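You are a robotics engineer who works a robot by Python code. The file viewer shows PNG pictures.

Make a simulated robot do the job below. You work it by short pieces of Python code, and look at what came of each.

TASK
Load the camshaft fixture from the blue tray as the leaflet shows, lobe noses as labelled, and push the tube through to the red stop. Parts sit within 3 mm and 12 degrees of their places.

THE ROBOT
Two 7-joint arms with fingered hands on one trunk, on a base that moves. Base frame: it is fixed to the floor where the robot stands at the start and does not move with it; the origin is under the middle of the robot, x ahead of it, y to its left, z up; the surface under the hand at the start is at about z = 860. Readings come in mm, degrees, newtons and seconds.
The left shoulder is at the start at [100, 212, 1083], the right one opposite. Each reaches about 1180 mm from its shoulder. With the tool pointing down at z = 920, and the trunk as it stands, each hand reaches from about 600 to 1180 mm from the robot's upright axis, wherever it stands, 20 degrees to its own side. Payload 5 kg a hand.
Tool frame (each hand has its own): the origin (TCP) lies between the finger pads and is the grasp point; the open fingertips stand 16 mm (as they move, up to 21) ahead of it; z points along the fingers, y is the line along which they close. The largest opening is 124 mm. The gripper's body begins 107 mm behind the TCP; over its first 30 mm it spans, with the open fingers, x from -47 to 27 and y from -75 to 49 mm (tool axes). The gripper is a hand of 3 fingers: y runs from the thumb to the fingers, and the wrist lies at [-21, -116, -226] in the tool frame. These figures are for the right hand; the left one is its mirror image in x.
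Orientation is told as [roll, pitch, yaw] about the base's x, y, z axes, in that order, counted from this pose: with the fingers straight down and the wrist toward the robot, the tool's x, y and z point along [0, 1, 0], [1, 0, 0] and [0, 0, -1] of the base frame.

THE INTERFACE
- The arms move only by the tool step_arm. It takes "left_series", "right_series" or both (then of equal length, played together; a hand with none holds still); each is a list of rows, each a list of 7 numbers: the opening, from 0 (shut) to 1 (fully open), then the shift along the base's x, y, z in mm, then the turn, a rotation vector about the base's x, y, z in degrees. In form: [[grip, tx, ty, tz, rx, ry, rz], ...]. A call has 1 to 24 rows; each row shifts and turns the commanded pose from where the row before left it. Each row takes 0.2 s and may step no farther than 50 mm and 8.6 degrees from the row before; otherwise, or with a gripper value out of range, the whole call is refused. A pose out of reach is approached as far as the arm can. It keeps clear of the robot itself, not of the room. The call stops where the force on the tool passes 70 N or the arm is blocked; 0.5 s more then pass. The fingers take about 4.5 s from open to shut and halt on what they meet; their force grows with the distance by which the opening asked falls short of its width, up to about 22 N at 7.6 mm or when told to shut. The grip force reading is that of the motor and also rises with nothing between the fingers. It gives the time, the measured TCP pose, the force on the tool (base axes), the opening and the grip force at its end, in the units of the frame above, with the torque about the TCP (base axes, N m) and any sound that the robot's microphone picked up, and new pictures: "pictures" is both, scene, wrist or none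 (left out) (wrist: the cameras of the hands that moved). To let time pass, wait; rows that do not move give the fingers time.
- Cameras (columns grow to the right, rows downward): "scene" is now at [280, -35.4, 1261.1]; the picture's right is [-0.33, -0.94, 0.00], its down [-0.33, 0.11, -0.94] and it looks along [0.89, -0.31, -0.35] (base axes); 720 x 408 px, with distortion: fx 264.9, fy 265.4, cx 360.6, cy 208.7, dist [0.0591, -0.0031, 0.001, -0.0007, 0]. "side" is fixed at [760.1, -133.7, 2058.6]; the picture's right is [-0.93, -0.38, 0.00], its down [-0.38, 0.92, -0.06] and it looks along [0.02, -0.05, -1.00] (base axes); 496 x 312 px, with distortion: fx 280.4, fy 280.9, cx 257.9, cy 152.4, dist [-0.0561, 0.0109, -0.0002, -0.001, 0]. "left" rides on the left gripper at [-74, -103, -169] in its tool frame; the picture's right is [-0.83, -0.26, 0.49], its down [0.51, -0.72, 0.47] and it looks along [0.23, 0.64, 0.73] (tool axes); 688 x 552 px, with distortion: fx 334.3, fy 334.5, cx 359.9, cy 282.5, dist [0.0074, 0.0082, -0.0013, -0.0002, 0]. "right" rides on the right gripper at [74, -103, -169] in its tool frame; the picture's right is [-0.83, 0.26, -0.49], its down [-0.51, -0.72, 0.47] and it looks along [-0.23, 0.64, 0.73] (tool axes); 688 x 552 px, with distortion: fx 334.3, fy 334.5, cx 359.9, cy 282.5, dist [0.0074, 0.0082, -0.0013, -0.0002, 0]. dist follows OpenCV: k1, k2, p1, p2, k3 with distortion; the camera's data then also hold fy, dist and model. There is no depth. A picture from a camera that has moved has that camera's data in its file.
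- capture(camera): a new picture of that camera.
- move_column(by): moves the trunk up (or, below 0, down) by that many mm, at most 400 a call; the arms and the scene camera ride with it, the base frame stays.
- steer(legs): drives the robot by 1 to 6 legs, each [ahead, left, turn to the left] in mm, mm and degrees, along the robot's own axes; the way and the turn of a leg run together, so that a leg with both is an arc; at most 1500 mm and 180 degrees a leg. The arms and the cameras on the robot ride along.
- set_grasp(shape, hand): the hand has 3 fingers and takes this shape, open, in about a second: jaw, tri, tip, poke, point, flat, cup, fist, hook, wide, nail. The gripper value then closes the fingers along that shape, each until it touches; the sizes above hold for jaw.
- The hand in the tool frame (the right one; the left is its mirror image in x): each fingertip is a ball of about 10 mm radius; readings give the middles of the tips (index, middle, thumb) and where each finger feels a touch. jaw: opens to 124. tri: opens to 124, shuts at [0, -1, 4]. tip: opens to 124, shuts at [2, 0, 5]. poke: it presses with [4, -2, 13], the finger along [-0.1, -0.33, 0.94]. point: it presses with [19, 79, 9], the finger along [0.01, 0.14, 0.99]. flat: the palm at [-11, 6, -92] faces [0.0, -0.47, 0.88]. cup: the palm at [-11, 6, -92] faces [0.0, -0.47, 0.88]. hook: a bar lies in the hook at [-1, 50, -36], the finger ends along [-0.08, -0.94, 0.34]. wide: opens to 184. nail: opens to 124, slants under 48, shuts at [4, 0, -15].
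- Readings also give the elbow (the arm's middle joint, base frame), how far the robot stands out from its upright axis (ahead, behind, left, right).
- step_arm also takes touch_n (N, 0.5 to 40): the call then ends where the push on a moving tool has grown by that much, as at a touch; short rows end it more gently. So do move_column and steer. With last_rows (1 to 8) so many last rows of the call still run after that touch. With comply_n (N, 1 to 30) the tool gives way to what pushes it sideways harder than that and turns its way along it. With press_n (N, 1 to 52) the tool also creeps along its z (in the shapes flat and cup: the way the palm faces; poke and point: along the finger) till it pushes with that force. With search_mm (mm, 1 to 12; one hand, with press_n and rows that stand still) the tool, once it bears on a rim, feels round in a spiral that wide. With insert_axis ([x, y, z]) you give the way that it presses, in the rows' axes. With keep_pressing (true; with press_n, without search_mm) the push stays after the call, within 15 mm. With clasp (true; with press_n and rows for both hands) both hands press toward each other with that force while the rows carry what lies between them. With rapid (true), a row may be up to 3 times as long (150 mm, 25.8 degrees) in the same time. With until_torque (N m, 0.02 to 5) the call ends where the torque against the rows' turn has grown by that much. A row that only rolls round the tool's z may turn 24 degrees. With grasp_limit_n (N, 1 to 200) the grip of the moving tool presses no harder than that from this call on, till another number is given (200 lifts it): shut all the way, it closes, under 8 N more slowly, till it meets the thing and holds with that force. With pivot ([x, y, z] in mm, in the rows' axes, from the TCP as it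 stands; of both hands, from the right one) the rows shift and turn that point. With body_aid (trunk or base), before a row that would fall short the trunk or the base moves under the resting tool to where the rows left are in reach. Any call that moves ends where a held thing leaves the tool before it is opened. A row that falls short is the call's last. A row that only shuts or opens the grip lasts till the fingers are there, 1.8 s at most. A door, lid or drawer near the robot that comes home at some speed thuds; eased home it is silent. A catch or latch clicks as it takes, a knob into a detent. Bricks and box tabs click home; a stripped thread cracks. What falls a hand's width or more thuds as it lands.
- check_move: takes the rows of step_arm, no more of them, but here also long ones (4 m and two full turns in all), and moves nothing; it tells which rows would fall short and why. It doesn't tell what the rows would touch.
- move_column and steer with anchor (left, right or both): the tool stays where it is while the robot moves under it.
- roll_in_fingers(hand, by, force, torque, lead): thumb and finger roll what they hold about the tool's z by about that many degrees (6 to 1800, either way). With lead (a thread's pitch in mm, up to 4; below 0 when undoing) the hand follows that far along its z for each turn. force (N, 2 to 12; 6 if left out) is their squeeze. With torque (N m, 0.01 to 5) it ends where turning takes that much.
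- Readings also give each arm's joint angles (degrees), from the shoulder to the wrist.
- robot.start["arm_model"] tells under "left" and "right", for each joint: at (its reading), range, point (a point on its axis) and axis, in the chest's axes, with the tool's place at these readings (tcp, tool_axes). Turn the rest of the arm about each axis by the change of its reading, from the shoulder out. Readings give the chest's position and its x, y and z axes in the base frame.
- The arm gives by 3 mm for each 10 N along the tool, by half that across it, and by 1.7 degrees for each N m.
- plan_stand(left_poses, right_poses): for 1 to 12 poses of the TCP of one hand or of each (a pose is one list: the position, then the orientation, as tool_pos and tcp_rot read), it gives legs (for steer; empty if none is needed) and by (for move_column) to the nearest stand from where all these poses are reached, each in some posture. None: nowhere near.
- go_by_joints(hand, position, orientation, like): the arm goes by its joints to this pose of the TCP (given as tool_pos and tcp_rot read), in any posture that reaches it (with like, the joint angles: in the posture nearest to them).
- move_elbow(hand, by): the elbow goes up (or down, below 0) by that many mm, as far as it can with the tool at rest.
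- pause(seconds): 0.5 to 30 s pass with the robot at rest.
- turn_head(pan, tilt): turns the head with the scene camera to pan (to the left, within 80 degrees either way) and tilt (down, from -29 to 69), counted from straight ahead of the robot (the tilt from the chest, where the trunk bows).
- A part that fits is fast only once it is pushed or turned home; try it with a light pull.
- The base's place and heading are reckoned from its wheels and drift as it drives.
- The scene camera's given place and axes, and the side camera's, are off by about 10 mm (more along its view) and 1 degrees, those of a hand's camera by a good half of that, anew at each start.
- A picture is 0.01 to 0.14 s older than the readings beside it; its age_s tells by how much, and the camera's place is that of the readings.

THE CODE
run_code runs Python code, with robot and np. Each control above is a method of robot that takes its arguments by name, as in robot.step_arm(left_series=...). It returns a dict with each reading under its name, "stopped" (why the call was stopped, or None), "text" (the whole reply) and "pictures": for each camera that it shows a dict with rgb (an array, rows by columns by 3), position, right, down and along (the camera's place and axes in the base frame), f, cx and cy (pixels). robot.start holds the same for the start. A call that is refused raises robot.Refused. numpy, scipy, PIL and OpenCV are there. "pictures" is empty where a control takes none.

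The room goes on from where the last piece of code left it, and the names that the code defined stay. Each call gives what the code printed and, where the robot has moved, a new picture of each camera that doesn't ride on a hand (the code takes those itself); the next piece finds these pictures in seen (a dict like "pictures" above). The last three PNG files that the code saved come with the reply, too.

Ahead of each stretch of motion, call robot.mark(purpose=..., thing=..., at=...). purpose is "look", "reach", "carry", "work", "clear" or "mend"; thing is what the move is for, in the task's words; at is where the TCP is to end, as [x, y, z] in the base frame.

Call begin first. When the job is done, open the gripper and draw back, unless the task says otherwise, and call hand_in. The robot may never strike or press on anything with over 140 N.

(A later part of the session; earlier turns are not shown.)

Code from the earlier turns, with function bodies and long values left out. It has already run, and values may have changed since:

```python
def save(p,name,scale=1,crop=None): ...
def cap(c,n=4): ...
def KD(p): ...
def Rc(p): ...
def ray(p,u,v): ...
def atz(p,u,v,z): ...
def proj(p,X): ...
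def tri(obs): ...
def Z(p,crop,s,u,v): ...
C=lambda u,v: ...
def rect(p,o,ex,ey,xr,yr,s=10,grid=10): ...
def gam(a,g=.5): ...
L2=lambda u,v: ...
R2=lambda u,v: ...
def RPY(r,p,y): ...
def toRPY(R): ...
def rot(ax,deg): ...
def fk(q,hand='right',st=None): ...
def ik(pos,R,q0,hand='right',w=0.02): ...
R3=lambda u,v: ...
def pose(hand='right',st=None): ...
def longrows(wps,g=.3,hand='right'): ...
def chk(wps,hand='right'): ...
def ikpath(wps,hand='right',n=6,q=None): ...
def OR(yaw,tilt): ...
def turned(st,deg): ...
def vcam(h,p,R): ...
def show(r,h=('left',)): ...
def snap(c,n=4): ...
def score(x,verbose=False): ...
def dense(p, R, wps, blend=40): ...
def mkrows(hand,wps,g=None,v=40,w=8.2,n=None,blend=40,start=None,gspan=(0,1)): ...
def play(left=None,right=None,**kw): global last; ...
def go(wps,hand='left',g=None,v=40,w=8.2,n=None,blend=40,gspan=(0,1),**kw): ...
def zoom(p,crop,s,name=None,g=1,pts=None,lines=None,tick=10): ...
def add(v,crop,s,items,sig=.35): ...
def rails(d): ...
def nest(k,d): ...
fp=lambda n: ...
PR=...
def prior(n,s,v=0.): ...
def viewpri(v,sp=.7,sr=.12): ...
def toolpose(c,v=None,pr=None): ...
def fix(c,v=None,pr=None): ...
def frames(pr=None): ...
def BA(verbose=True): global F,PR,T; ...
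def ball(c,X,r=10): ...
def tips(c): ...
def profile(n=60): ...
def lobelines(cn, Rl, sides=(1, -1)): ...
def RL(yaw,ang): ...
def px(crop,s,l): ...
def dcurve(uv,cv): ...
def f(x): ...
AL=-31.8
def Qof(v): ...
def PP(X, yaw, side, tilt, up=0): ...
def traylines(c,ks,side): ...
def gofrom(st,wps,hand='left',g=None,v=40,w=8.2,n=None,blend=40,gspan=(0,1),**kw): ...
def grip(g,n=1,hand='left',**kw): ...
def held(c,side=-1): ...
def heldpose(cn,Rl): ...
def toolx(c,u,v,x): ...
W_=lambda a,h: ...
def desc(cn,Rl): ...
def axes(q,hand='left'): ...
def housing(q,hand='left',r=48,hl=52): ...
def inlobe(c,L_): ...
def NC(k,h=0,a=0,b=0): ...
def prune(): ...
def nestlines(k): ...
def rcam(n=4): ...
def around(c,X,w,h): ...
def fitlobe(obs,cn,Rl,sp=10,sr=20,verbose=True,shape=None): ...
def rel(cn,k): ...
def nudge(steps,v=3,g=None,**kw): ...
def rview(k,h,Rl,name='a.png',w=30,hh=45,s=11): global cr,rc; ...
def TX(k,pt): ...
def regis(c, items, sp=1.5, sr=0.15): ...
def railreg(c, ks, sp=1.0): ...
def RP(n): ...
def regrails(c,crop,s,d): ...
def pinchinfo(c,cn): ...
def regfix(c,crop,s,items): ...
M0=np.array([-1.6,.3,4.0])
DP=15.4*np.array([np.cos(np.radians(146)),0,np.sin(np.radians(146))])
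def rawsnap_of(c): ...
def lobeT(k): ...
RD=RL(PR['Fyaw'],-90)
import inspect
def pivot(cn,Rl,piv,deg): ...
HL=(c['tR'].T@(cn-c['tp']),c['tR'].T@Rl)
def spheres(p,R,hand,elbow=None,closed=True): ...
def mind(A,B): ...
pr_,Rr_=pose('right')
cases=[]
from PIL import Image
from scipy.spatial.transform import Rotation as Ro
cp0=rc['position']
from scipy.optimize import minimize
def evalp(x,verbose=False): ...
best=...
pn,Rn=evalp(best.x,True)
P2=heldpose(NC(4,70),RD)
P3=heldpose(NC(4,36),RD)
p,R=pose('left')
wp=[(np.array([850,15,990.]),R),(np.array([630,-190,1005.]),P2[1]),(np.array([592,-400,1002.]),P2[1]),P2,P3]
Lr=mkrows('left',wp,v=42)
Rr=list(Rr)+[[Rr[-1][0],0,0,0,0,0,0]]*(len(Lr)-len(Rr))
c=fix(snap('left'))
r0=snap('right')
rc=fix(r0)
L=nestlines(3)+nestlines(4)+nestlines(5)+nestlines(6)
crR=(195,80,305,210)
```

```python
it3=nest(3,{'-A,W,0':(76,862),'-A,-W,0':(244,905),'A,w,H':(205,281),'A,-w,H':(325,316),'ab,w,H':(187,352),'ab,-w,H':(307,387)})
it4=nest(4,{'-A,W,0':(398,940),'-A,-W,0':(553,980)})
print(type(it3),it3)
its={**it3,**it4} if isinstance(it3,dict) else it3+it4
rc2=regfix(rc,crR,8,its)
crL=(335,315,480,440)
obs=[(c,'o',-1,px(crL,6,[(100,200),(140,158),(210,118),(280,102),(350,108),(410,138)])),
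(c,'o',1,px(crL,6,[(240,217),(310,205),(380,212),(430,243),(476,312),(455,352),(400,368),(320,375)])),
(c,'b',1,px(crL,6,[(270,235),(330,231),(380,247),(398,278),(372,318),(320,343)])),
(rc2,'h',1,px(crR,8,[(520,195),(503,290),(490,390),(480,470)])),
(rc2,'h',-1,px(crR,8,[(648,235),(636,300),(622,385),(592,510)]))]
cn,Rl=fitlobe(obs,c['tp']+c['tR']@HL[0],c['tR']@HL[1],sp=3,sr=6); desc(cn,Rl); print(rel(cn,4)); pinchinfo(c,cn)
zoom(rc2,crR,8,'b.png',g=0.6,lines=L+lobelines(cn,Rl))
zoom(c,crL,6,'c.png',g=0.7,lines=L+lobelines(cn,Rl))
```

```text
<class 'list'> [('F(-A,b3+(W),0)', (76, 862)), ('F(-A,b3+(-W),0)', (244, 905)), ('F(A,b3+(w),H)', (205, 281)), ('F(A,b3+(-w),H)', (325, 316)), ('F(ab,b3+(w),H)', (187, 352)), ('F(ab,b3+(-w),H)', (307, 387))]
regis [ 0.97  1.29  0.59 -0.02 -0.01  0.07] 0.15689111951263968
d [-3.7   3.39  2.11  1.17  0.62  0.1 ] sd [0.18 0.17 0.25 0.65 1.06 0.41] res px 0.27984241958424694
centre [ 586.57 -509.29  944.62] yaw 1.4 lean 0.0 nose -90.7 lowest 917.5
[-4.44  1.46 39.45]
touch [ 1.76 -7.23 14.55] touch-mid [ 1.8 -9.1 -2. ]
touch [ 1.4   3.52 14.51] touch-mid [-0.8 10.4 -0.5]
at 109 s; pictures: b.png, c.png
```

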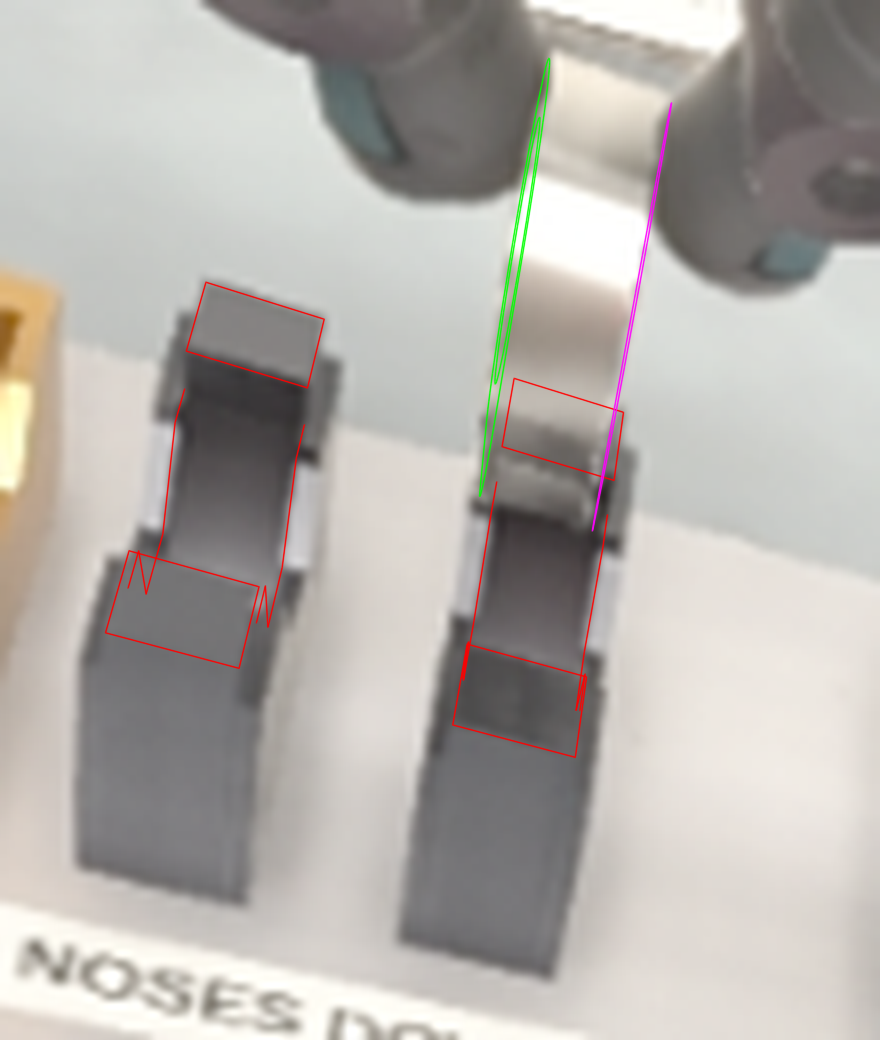

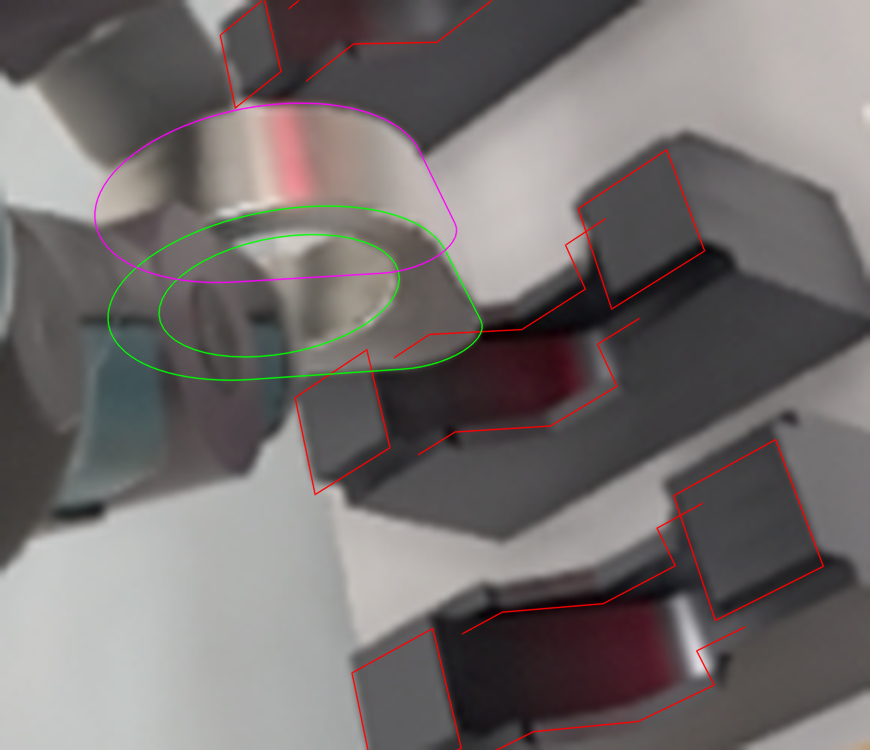

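```python
RCFIX={k:rc2[k] for k in ('position','right','down','along')}
def rcam():
    c=fix(snap('right')); c.update(RCFIX); return c
nudge([(3.7,-1.3,-12),(0,0,-10.5)],v=6,touch_n=3)
c=fix(snap('left')); rc=rcam()
zoom(rc,(225,90,305,210),9,'b.png',g=0.6,lines=nestlines(4)+lobelines(NC(4,17),RD))
zoom(c,crL,6,'c.png',g=0.7,lines=L+lobelines(NC(4,17),RD))
```

```text
t 110.1 stopped None base [0.6, -0.2, -20.4]
left [588.8, -509.6, 953.6] [19.6, -6.4, -84.4] F [-0.4, -0.4, -0.1] T [-0.02, -0.02, 0.01] open 7.7 gf 6.6 tips [[-3.0, 13.5, 5.0], [11.6, -2.9, -70.2], [-0.7, -14.5, 2.9]] q [138.6, 11.1, -93.5, 99.7, 63.0, -56.5, 31.3] elbow [627.9, 56.4, 1176.1]
{'left_touch': [[-1.7, 6.0, 4.8], None, [-0.2, -5.5, 4.5]], "left joints allow a turn about the tool's z of": [180.0, -150.0]}
at 110 s; pictures: scene, side, b.png, c.png
```

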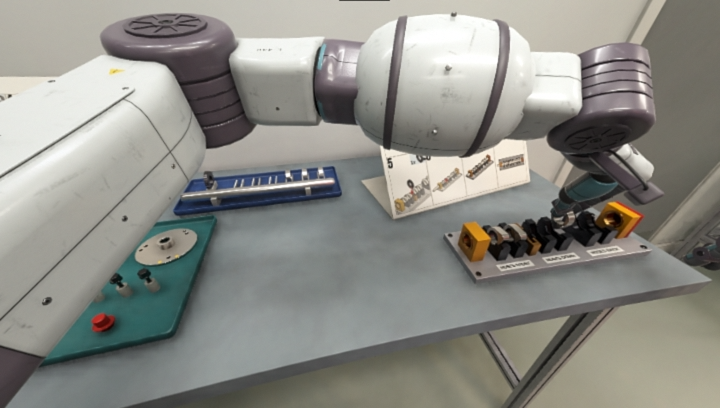

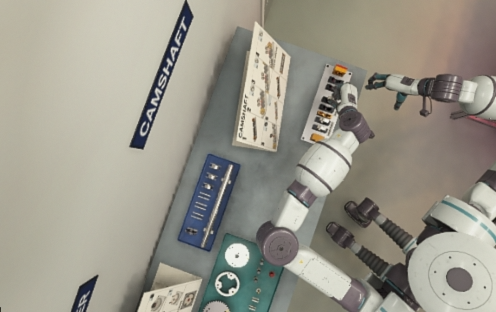

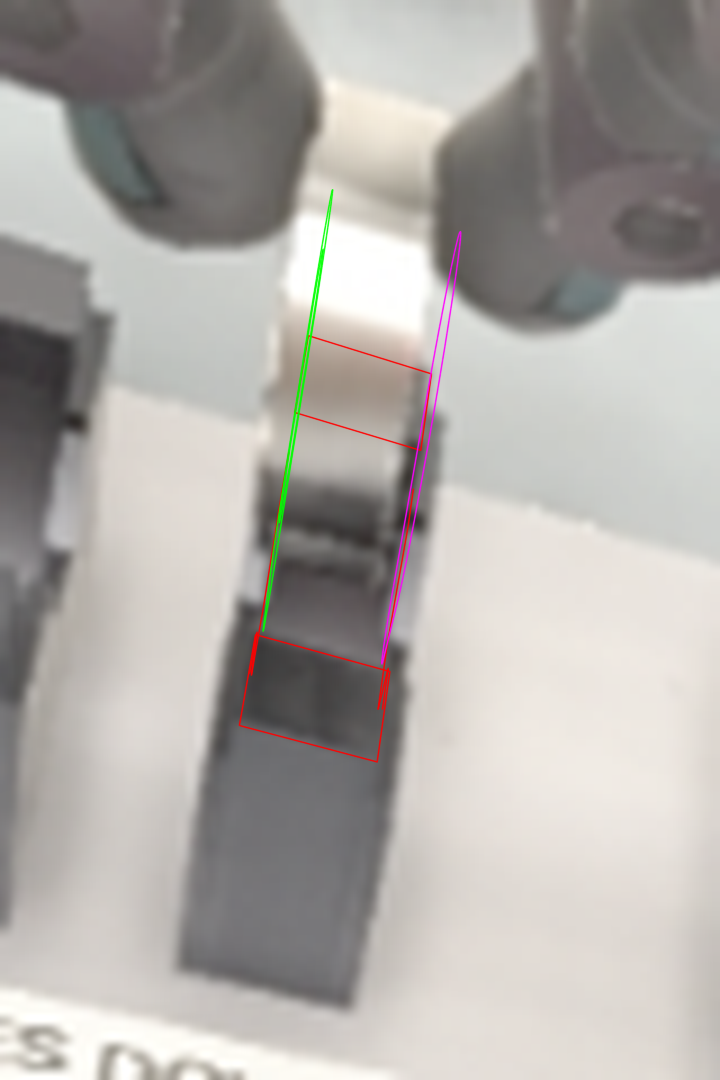

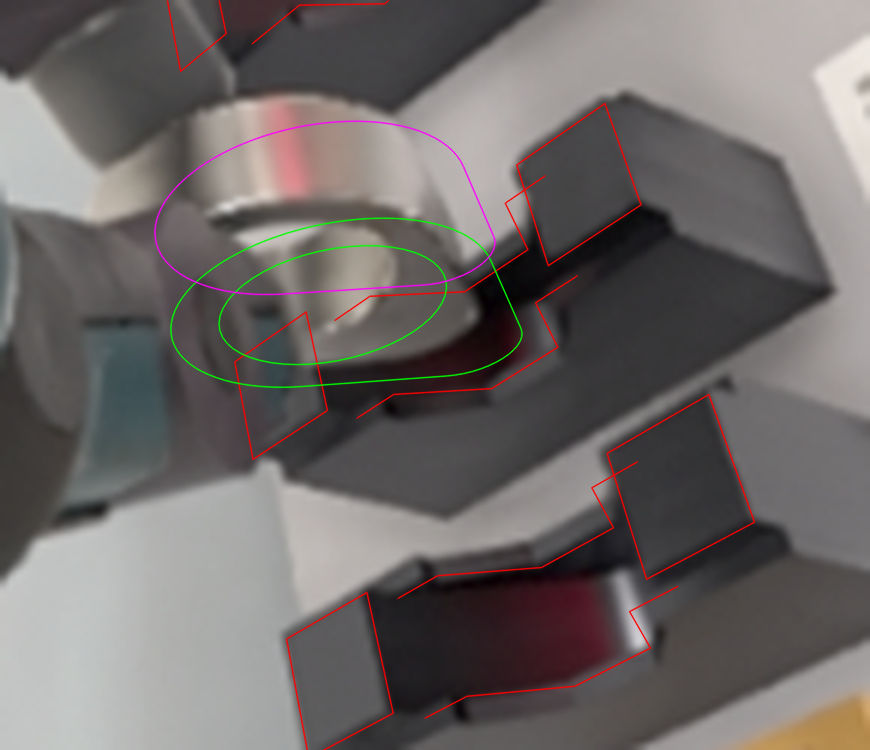

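```python
crR2=(225,90,305,210)
obs=[(c,'o',-1,px(crL,6,[(92,198),(135,150),(210,108),(280,94),(350,100),(405,130)])),
(c,'o',1,px(crL,6,[(240,213),(310,201),(380,208),(430,240),(474,308),(452,342),(400,358),(330,364)])),
(c,'b',1,px(crL,6,[(270,230),(330,224),(378,240),(394,270),(368,310),(330,328)])),
(rc,'h',1,px(crR2,9,[(297,220),(283,300),(270,400),(258,480)])),
(rc,'h',-1,px(crR2,9,[(427,300),(410,390),(393,490),(380,570)]))]
cn,Rl=fitlobe(obs,NC(4,28,-3,1),RD,sp=3,sr=6); desc(cn,Rl); print(rel(cn,4)); pinchinfo(c,cn)
print(c['tR'].T@(cn-c['tp']),HL[0])
```

```text
d [ 0.4   0.99  0.18  0.94  0.92 -0.61] sd [0.19 0.14 0.22 0.56 0.99 0.41] res px 0.28365527386598194
centre [ 588.43 -508.7   933.35] yaw 1.5 lean -0.6 nose -90.9 lowest 906.2
[-2.56  1.98 28.18]
touch [ 0.72 -6.92 15.21] touch-mid [ 1.3 -7.5 -0.2]
touch [ 1.4   4.66 14.73] touch-mid [0.5 9.  1.6]
[-6.82 -2.58 18.22] [-5.11 -0.78 20.4 ]
at 110 s; pictures: none, as the robot has not moved
```

```python
HL=(c['tR'].T@(cn-c['tp']),c['tR'].T@Rl)
gofrom((c['tp'],c['tR']),[heldpose(NC(4,15.5),RD)],v=5,touch_n=3)
c=fix(snap('left')); rc=rcam()
zoom(rc,crR2,9,'b.png',g=0.6,lines=nestlines(4)+lobelines(NC(4,15.5),RD))
zoom(rc,crR2,9,'a.png',g=0.6)
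zoom(c,crL,6,'c.png',g=0.7,lines=L+lobelines(NC(4,15.5),RD))
```

```text
t 111.6 stopped None base [0.5, -0.2, -20.4]
left [591.6, -511.3, 939.0] [20.5, -6.0, -83.4] F [0.2, -0.5, -0.1] T [0.0, 0.01, 0.03] open 6.1 gf 5.9 tips [[-3.2, 13.4, 5.6], [13.3, -4.1, -64.8], [-0.7, -14.5, 2.9]] q [138.0, 10.3, -94.4, 99.5, 60.5, -57.3, 32.9] elbow [626.3, 46.9, 1170.9]
{'left_touch': [[-2.4, 5.5, 5.0], None, [-1.4, -6.3, 3.3]], "left joints allow a turn about the tool's z of": [180.0, -150.0]}
at 112 s; pictures: scene, side, b.png, a.png, c.png
```

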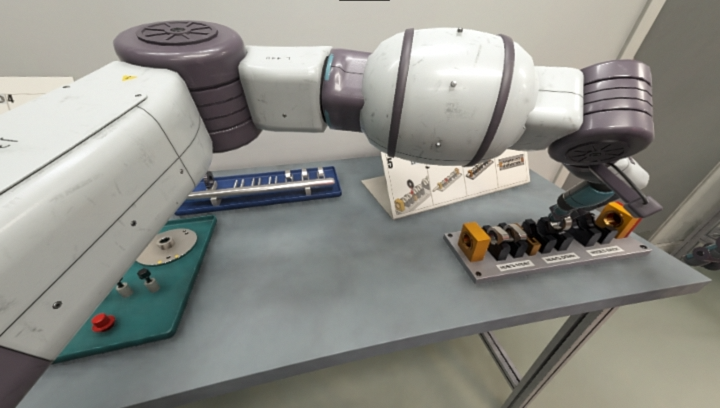

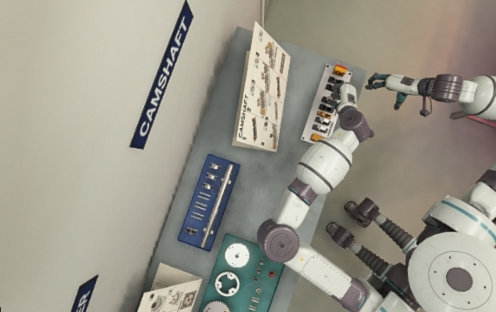

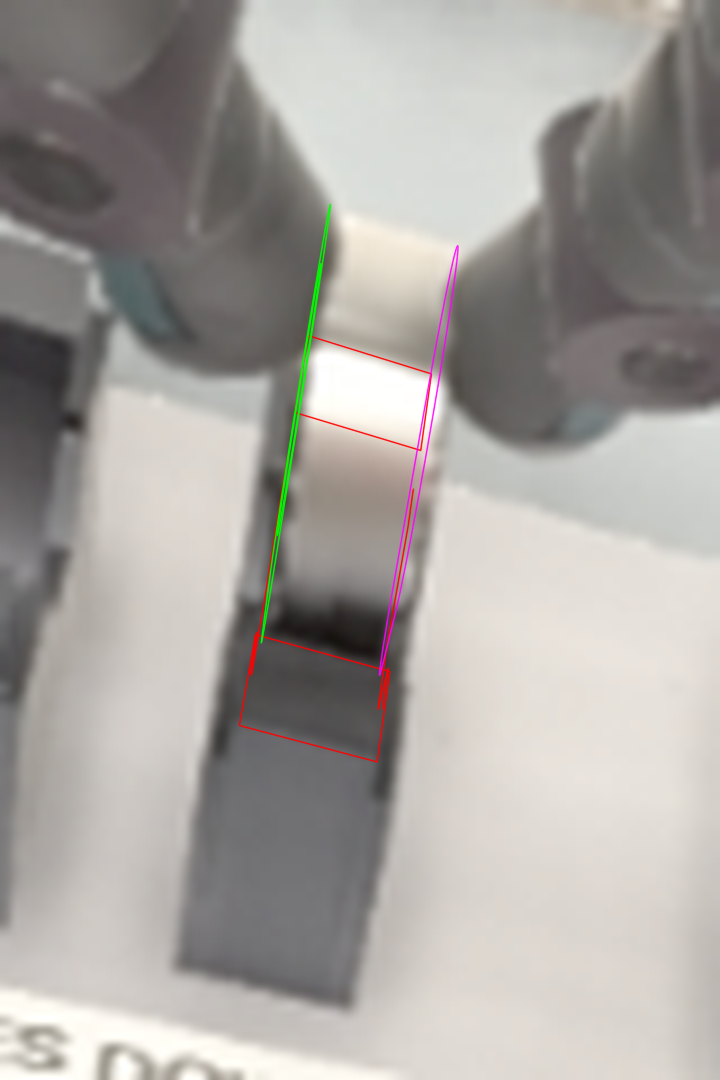

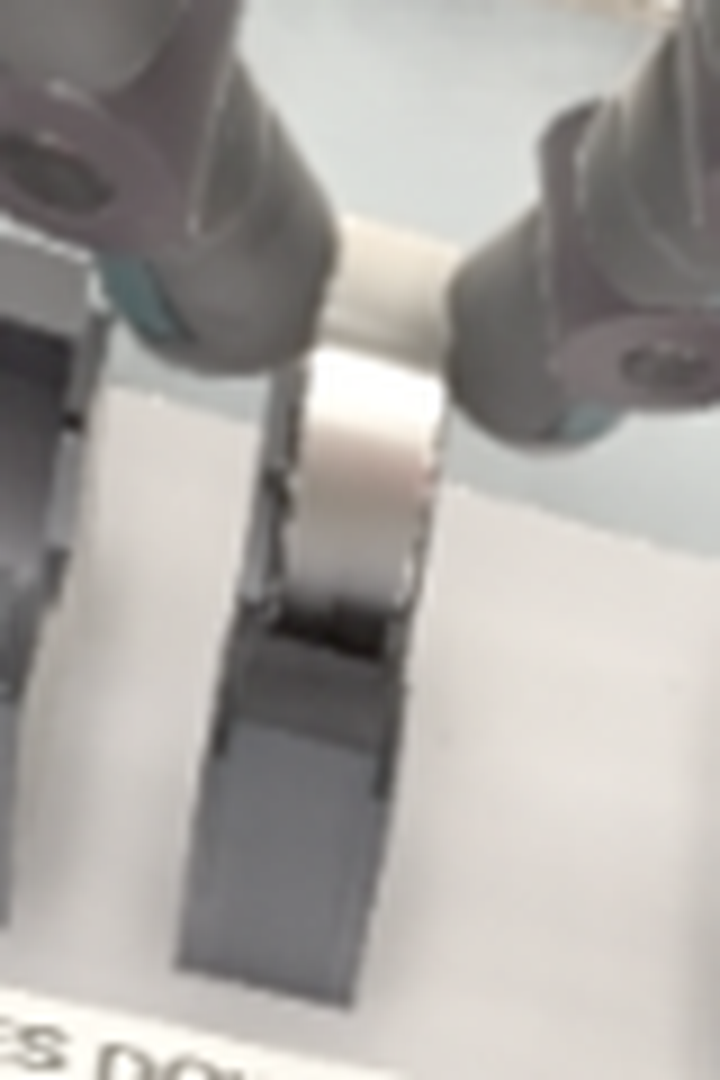

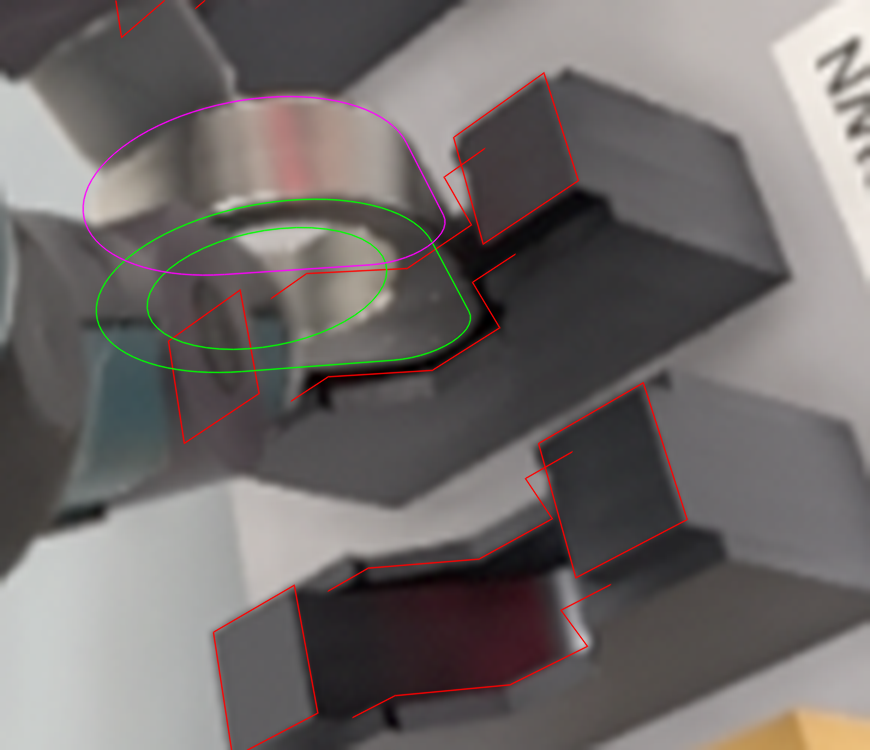

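```python
nudge([(0,0.95,-0.6),(0,0.95,-13.5)],v=2,touch_n=3)
c=fix(snap('left')); rc=rcam()
zoom(rc,crR2,9,'b.png',g=0.6,lines=nestlines(4)+lobelines(NC(4,0),RD))
zoom(c,crL,6,'c.png',g=0.6,lines=L+lobelines(NC(4,0),RD))
```

```text
t 114.1 stopped None base [0.6, -0.1, -20.4]
left [590.4, -509.6, 926.4] [20.7, -6.0, -83.5] F [-0.4, -0.5, 0.4] T [0.01, 0.01, 0.02] open 6.5 gf 6.1 tips [[-3.2, 13.4, 5.6], [11.8, -3.7, -62.2], [-0.7, -14.5, 2.9]] q [137.6, 10.4, -95.4, 99.9, 59.4, -56.6, 33.8] elbow [625.9, 45.9, 1167.4]
{'left_touch': [[-1.5, 6.2, 4.6], None, [-1.1, -5.9, 4.6]], "left joints allow a turn about the tool's z of": [180.0, -150.0]}
at 114 s; pictures: scene, side, b.png, c.png
```

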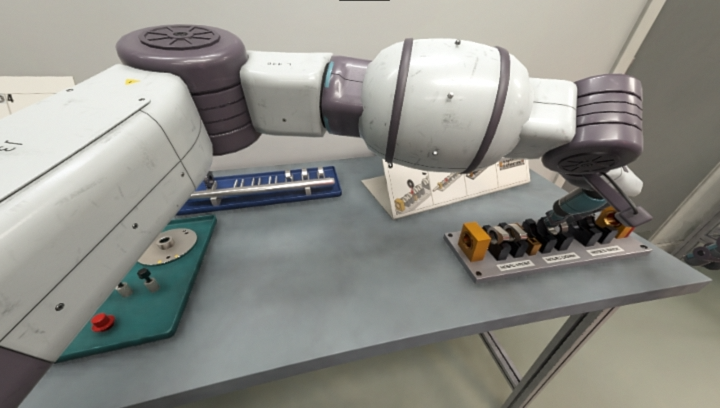

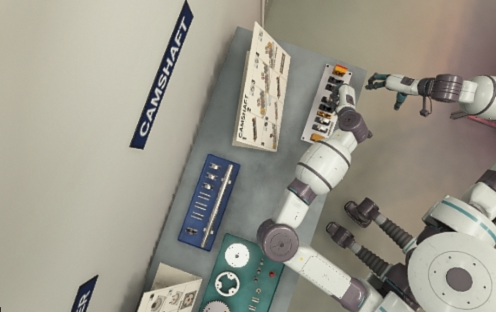

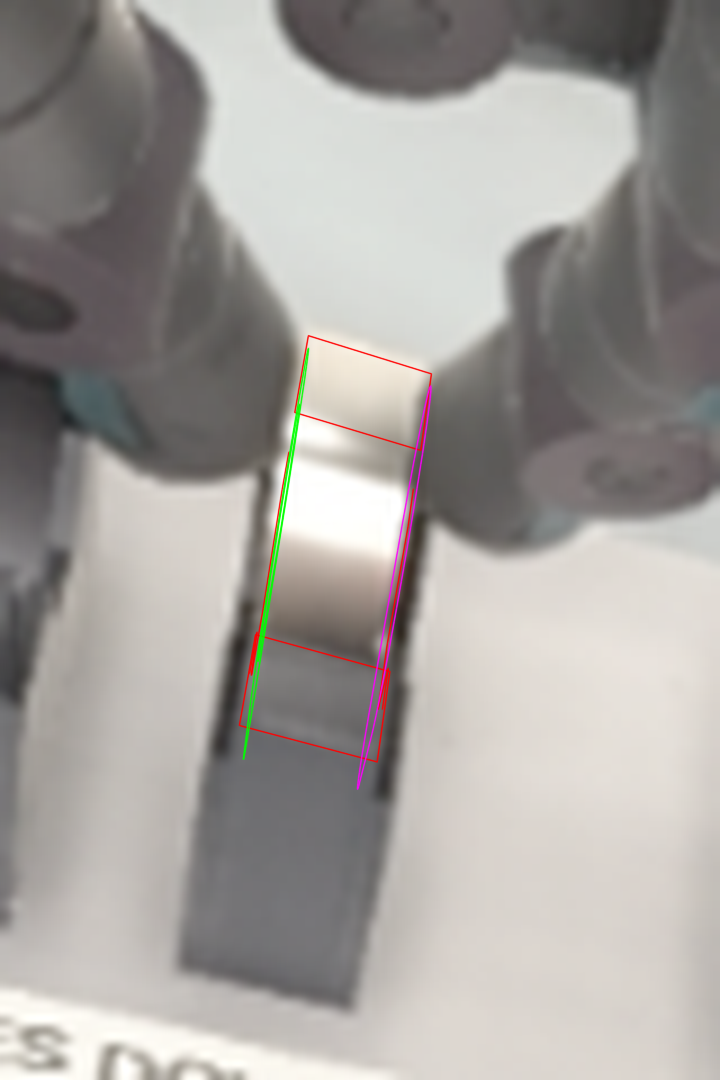

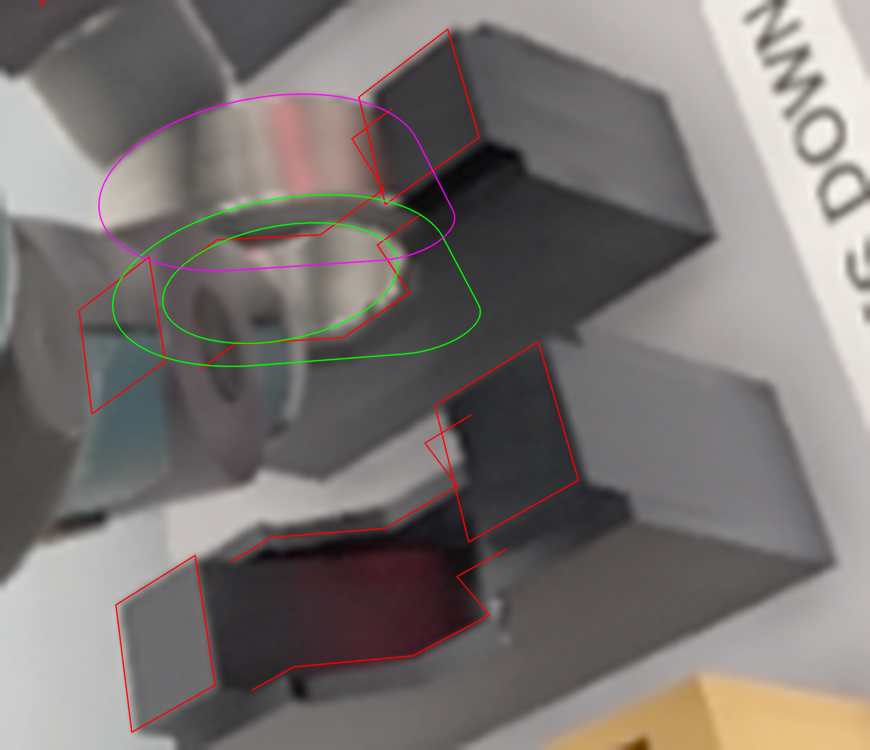

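```python
PH=PP(TX(3,DP),PR['Tyaw'],-90,-40,22)
print(PP(TX(2,DP),PR['Tyaw'],-90,-40,0)[0],PH[0],toRPY(PH[1]))
p,R=pose('left')
robot.mark(purpose="clear",thing="lobe in the far NOSES DOWN nest",at=[float(v) for v in p+[0,0,16]])
grip(0.128,1)
go([(p+[-2,0,16],R)],v=6)
rc=rcam()
zoom(rc,crR2,9,'b.png',g=0.6,lines=nestlines(4)+lobelines(NC(4,0),RD))
robot.mark(purpose="reach",thing="fourth lobe in the blue tray",at=[float(v) for v in PP(TX(3,DP),PR['Tyaw'],-90,-40,0)[0]])
go([(p+[-4,25,60],R),(np.array([592,-400,995.]),R),(np.array([640,-185,995.]),R),(PH[0]+[-35,-10,45],PH[1]),PH],v=42)
c=fix(snap('left'))
zoom(c,(310,295,450,425),6,'c.png',g=0.7,lines=traylines(c,[2,3,4],1))
```

```text
[912.77  56.1  892.62] [914.69  12.21 914.62] [ 50.82 -21.07 -60.17]
t 115.6 stopped None base [0.5, -0.1, -20.4]
left [590.6, -509.6, 926.3] [20.7, -6.0, -83.5] F [0.1, -0.4, 0.5] T [0.01, 0.0, 0.01] open 16.0 gf 0.0 tips [[-1.9, 18.5, 5.6], [12.9, -4.3, -58.5], [-0.6, -18.4, 4.1]] q [137.6, 10.4, -95.4, 99.9, 59.4, -56.6, 33.8] elbow [625.9, 45.9, 1167.4]
{'left_mean force': [-0.55, -0.09, 0.13], 'right_mean force': [-0.22, 0.14, 0.04], "left joints allow a turn about the tool's z of": [180.0, -150.0]}
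t 116.9 stopped None base [0.5, -0.1, -20.4]
left [589.0, -510.1, 942.0] [20.7, -6.0, -83.5] F [0.0, 0.0, 0.2] T [-0.01, -0.01, 0.01] open 16.0 gf 0.1 tips [[-1.9, 18.5, 5.6], [12.7, -3.5, -56.7], [-0.6, -18.4, 4.1]] q [138.4, 10.5, -94.4, 100.0, 60.8, -57.4, 33.2] elbow [623.8, 48.0, 1175.9]
{"left joints allow a turn about the tool's z of": [180.0, -150.0]}
t 121.2 stopped None base [0.6, -0.2, -20.4]
left [914.6, 13.1, 917.1] [50.8, -20.8, -60.2] F [-0.1, 0.5, -0.4] T [-0.02, -0.02, 0.01] open 16.0 gf 0.1 tips [[-1.9, 18.5, 5.6], [12.7, -3.5, -56.7], [-0.6, -18.4, 4.1]] q [127.1, 66.4, -97.8, 118.1, 10.7, -51.5, 37.9] elbow [525.2, 483.2, 1075.1]
{"left joints allow a turn about the tool's z of": [230.0, -240.0]}
at 121 s; pictures: scene, side, b.png, c.png
```

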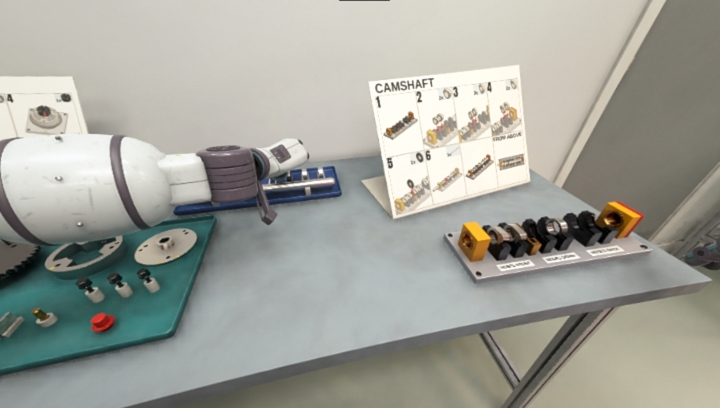

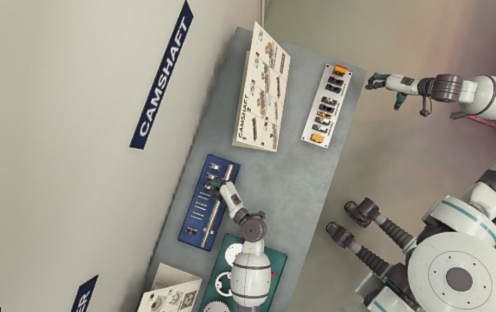

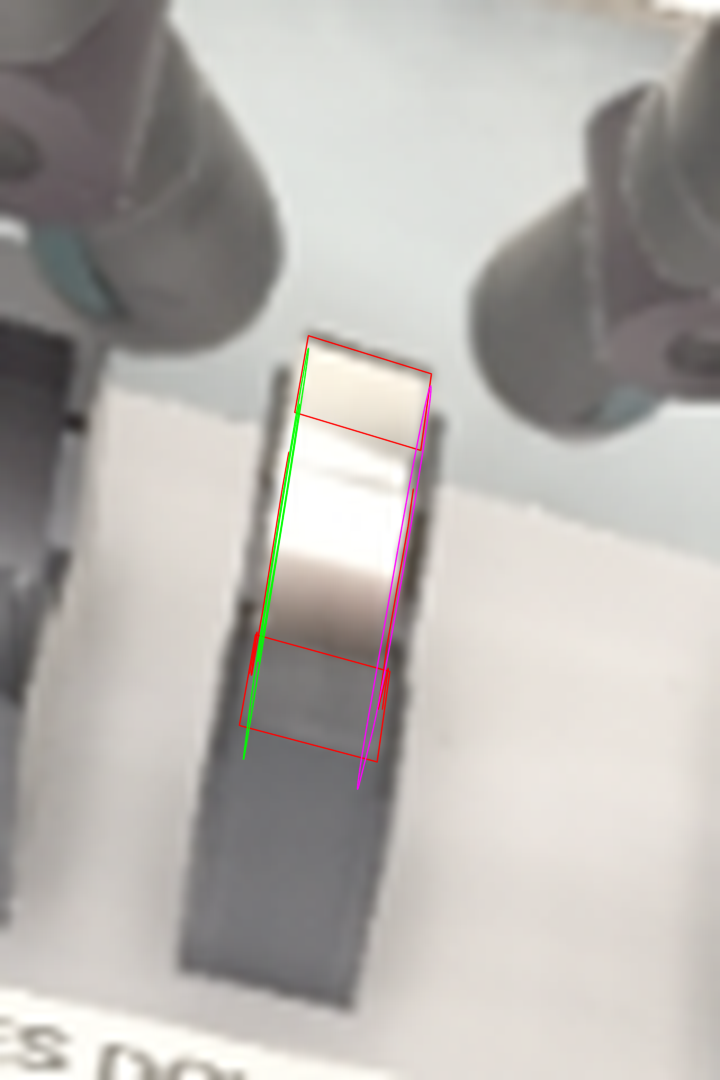

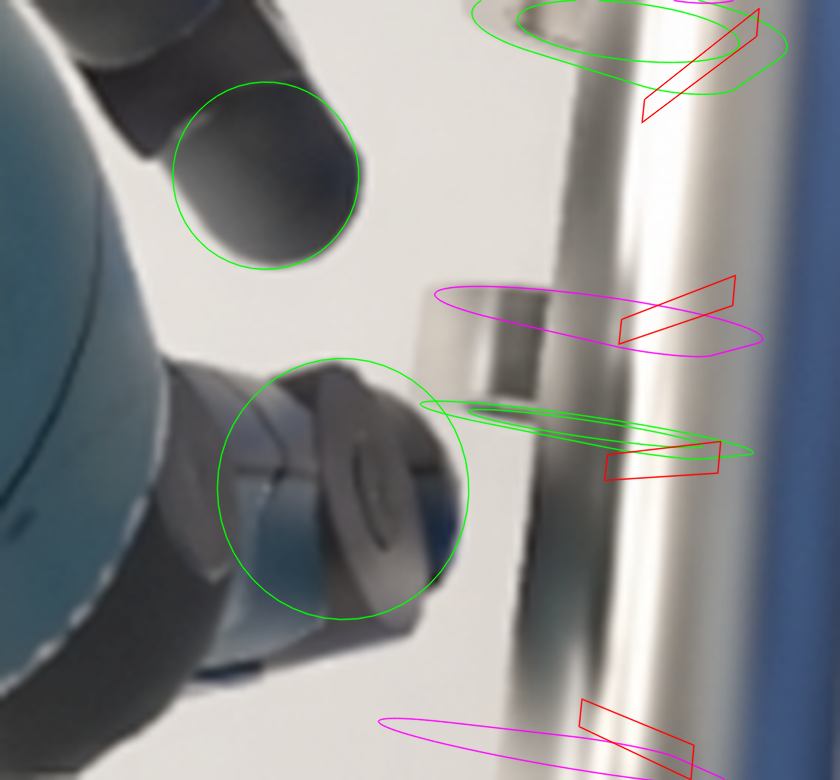

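```python
Q=Qof([-.1,1,.08])
print(c['position'])
PH=PP(TX(3,DP),PR['Tyaw'],-90,-40,20)
print(PH[0],toRPY(PH[1]))
assert abs(toRPY(PH[1])[2]+86)<2
robot.mark(purpose="mend",thing="fourth lobe in the blue tray",at=[float(v) for v in PH[0]])
go([PH],v=10)
c=fix(snap('left'))
crT=(310,295,450,425)
zoom(c,crT,6,'c.png',g=0.7,lines=traylines(c,[2,3,4],1))
zoom(c,crT,6,'a.png',g=0.9)
```

```text
[712.52  24.46 927.28]
[915.93  12.54 913.24] [ 39.91  -7.15 -86.05]
t 122.8 stopped None base [0.6, -0.1, -20.4]
left [916.0, 11.4, 911.5] [39.9, -7.2, -86.1] F [-0.6, 0.4, 0.1] T [0.02, -0.03, 0.01] open 16.0 gf 0.0 tips [[-1.9, 18.5, 5.6], [12.7, -3.5, -56.7], [-0.6, -18.4, 4.1]] q [147.0, 66.8, -115.1, 106.1, 78.8, -25.4, -28.6] elbow [511.9, 490.9, 1137.6]
{"left joints allow a turn about the tool's z of": [190.0, 0.0]}
at 123 s; pictures: scene, side, c.png, a.png
```

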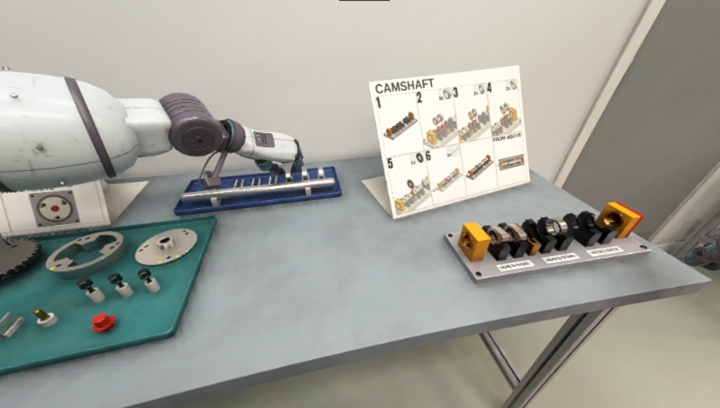

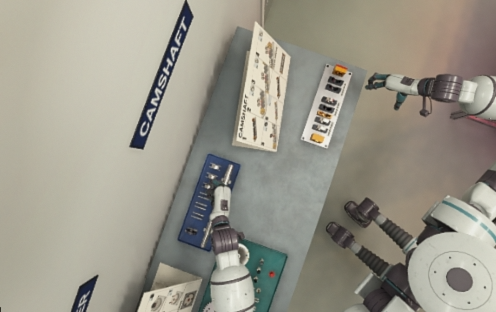

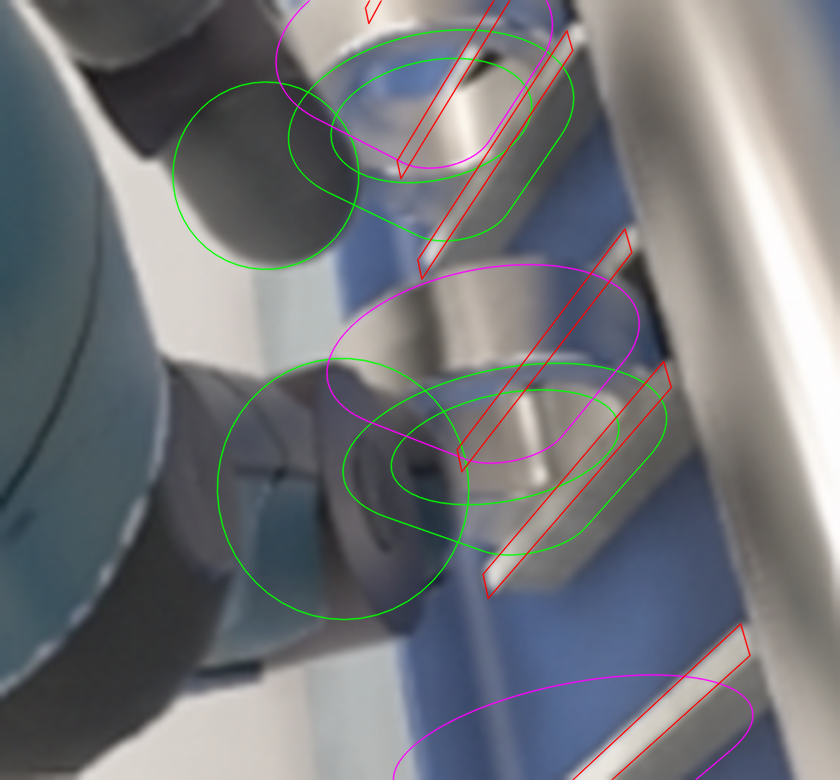

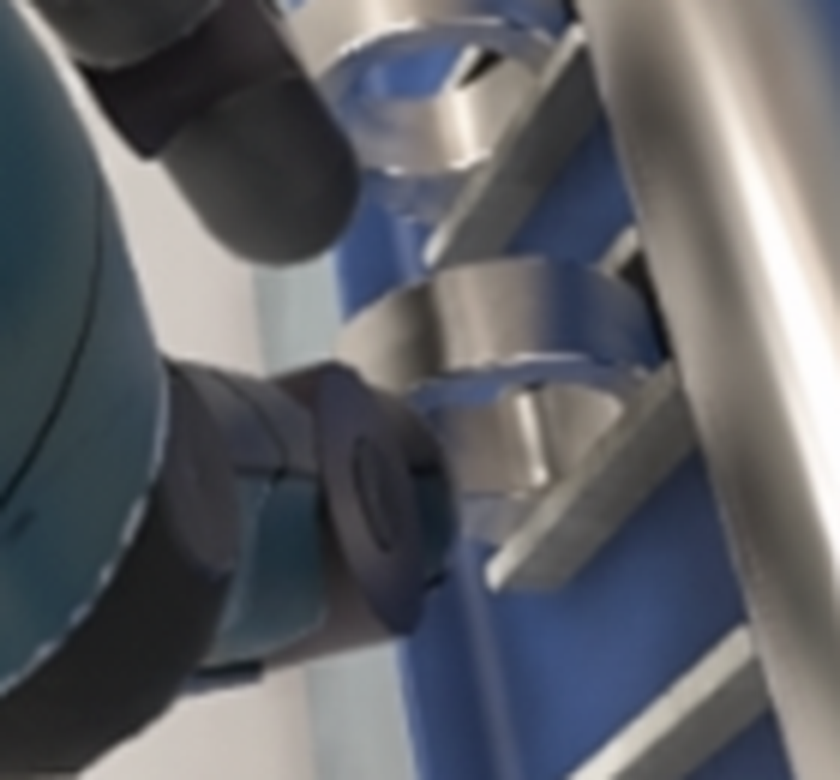

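```python
obs=[(c,'o',-1,px(crT,6,[(338,335),(380,298),(440,270),(520,257),(590,266)])),
(c,'o',1,px(crT,6,[(420,388),(480,368),(550,357),(620,364)])),
(c,'b',1,px(crT,6,[(450,405),(520,388),(580,385),(618,403),(530,494),(480,497)]))]
Rl0=RL(PR['Tyaw'],AL)
cn,Rl=fitlobe(obs,lobeT(3),Rl0,sp=1.0,sr=0.5); desc(cn,Rl); print(cn-lobeT(3))
try:
    c3=regrails(c,crT,6,{'3+f':(494,578),'4+f':(432,255),'4+n':(580,33),'2+n':(745,638)})
    cn3,Rl3=fitlobe([(c3,)+o[1:] for o in obs],lobeT(3),Rl0,sp=1.0,sr=0.5); print(cn3-lobeT(3),cn3-c3['tp'],cn-c['tp'])
except Exception as ex: print(ex)
```

```text
d [-1.2  -0.09  0.06 -0.02  0.01 -0.08] sd [0.78 0.45 0.46 0.46 0.5  0.37] res px 0.25304589514957854
centre [928.87  12.3  880.66] yaw 2.4 lean -0.1 nose -31.8 lowest 863.1
[-1.2  -0.09  0.06]
regis [-9.99  9.78  7.14 -0.32 -0.06 -0.16] 3.9798202517484214
d [-2.14  4.24  1.92 -0.09 -0.02  0.28] sd [1.3  0.77 0.8  0.48 0.5  0.46] res px 0.7241945481365386
[-2.14  4.24  1.92] [ 21.28  -4.37 -35.88] [ 12.23   1.07 -30.6 ]
at 123 s; pictures: none, as the robot has not moved
```

```python
LC=cn.copy()
PG=PP(TX(3,DP)+(cn-lobeT(3))*0.8,PR['Tyaw'],-90,-40,0)
robot.mark(purpose="reach",thing="fourth lobe in the blue tray",at=[float(v) for v in PG[0]])
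gofrom((c['tp'],c['tR']),[PG],v=5,touch_n=4)
c=fix(snap('left'))
print(PG[0],c['tp'])
zoom(c,crT,6,'c.png',g=0.7,lines=lobelines(LC,Rl0))
zoom(c,crT,6,'a.png',g=0.9)
```

```text
t 124.5 stopped None base [0.6, -0.2, -20.4]
left [914.5, 12.0, 893.7] [39.7, -7.0, -86.0] F [0.2, 0.1, 0.3] T [-0.02, 0.05, 0.0] open 16.0 gf 0.1 tips [[-1.9, 18.5, 5.6], [12.7, -3.5, -56.7], [-0.6, -18.4, 4.1]] q [145.5, 66.8, -115.7, 106.3, 76.0, -24.0, -26.5] elbow [511.1, 492.1, 1137.2]
{"left joints allow a turn about the tool's z of": [190.0, 0.0]}
[914.97  12.47 893.28] [915.27  11.74 893.17]
at 125 s; pictures: scene, side, c.png, a.png
```

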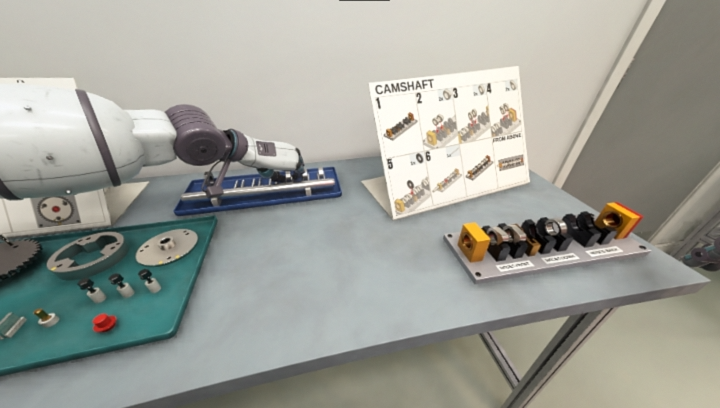

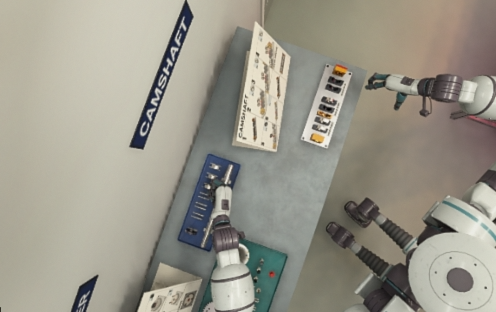

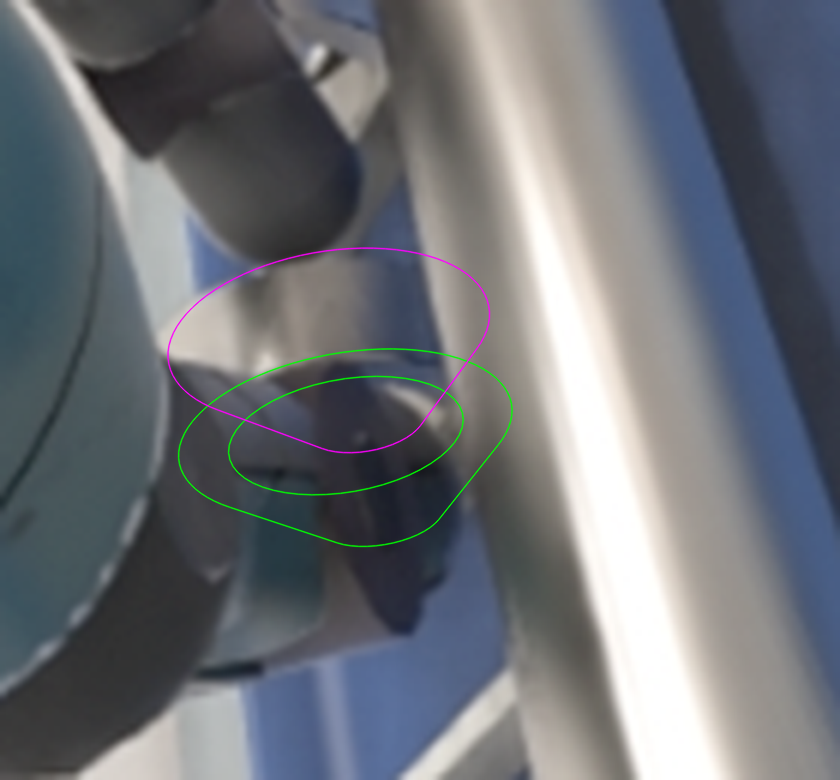

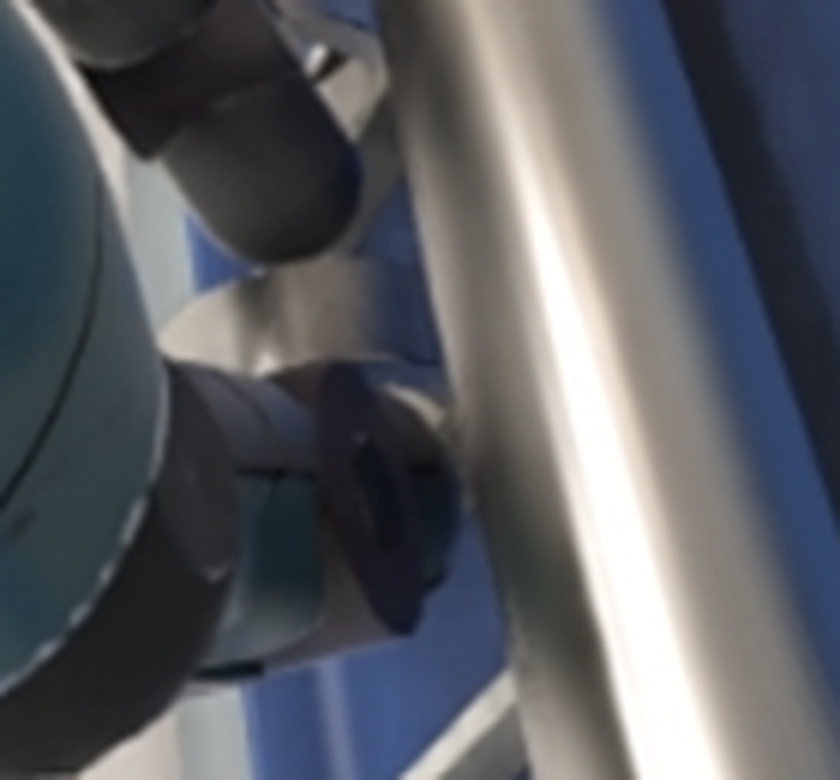

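```python
obs=[(c,'o',-1,px(crT,6,[(160,338),(200,295),(250,274),(340,258),(400,262)])),
(c,'o',1,px(crT,6,[(275,373),(340,360),(420,360)])),(c,'b',1,px(crT,6,[(395,387),(440,405)]))]
cn,Rl=fitlobe(obs,LC,Rl0,sp=1.0,sr=0.5)
def pinchat(c,cn):
    m=RL(PR['Tyaw'],0).T@(c['tp']+c['tR']@M0-cn)
    print('pinch',m,'r',np.hypot(m[0],m[2]),'ang',np.degrees(np.arctan2(m[2],m[0]))); return m
m=pinchat(c,cn)
```

```text
d [ 0.81  0.56  1.28  0.05 -0.01 -0.12] sd [0.86 0.53 0.4  0.47 0.5  0.46] res px 0.17274447992265152
pinch [-13.11  -1.26   7.2 ] r 14.954057742583393 ang 151.21627789057956
at 125 s; pictures: none, as the robot has not moved
```

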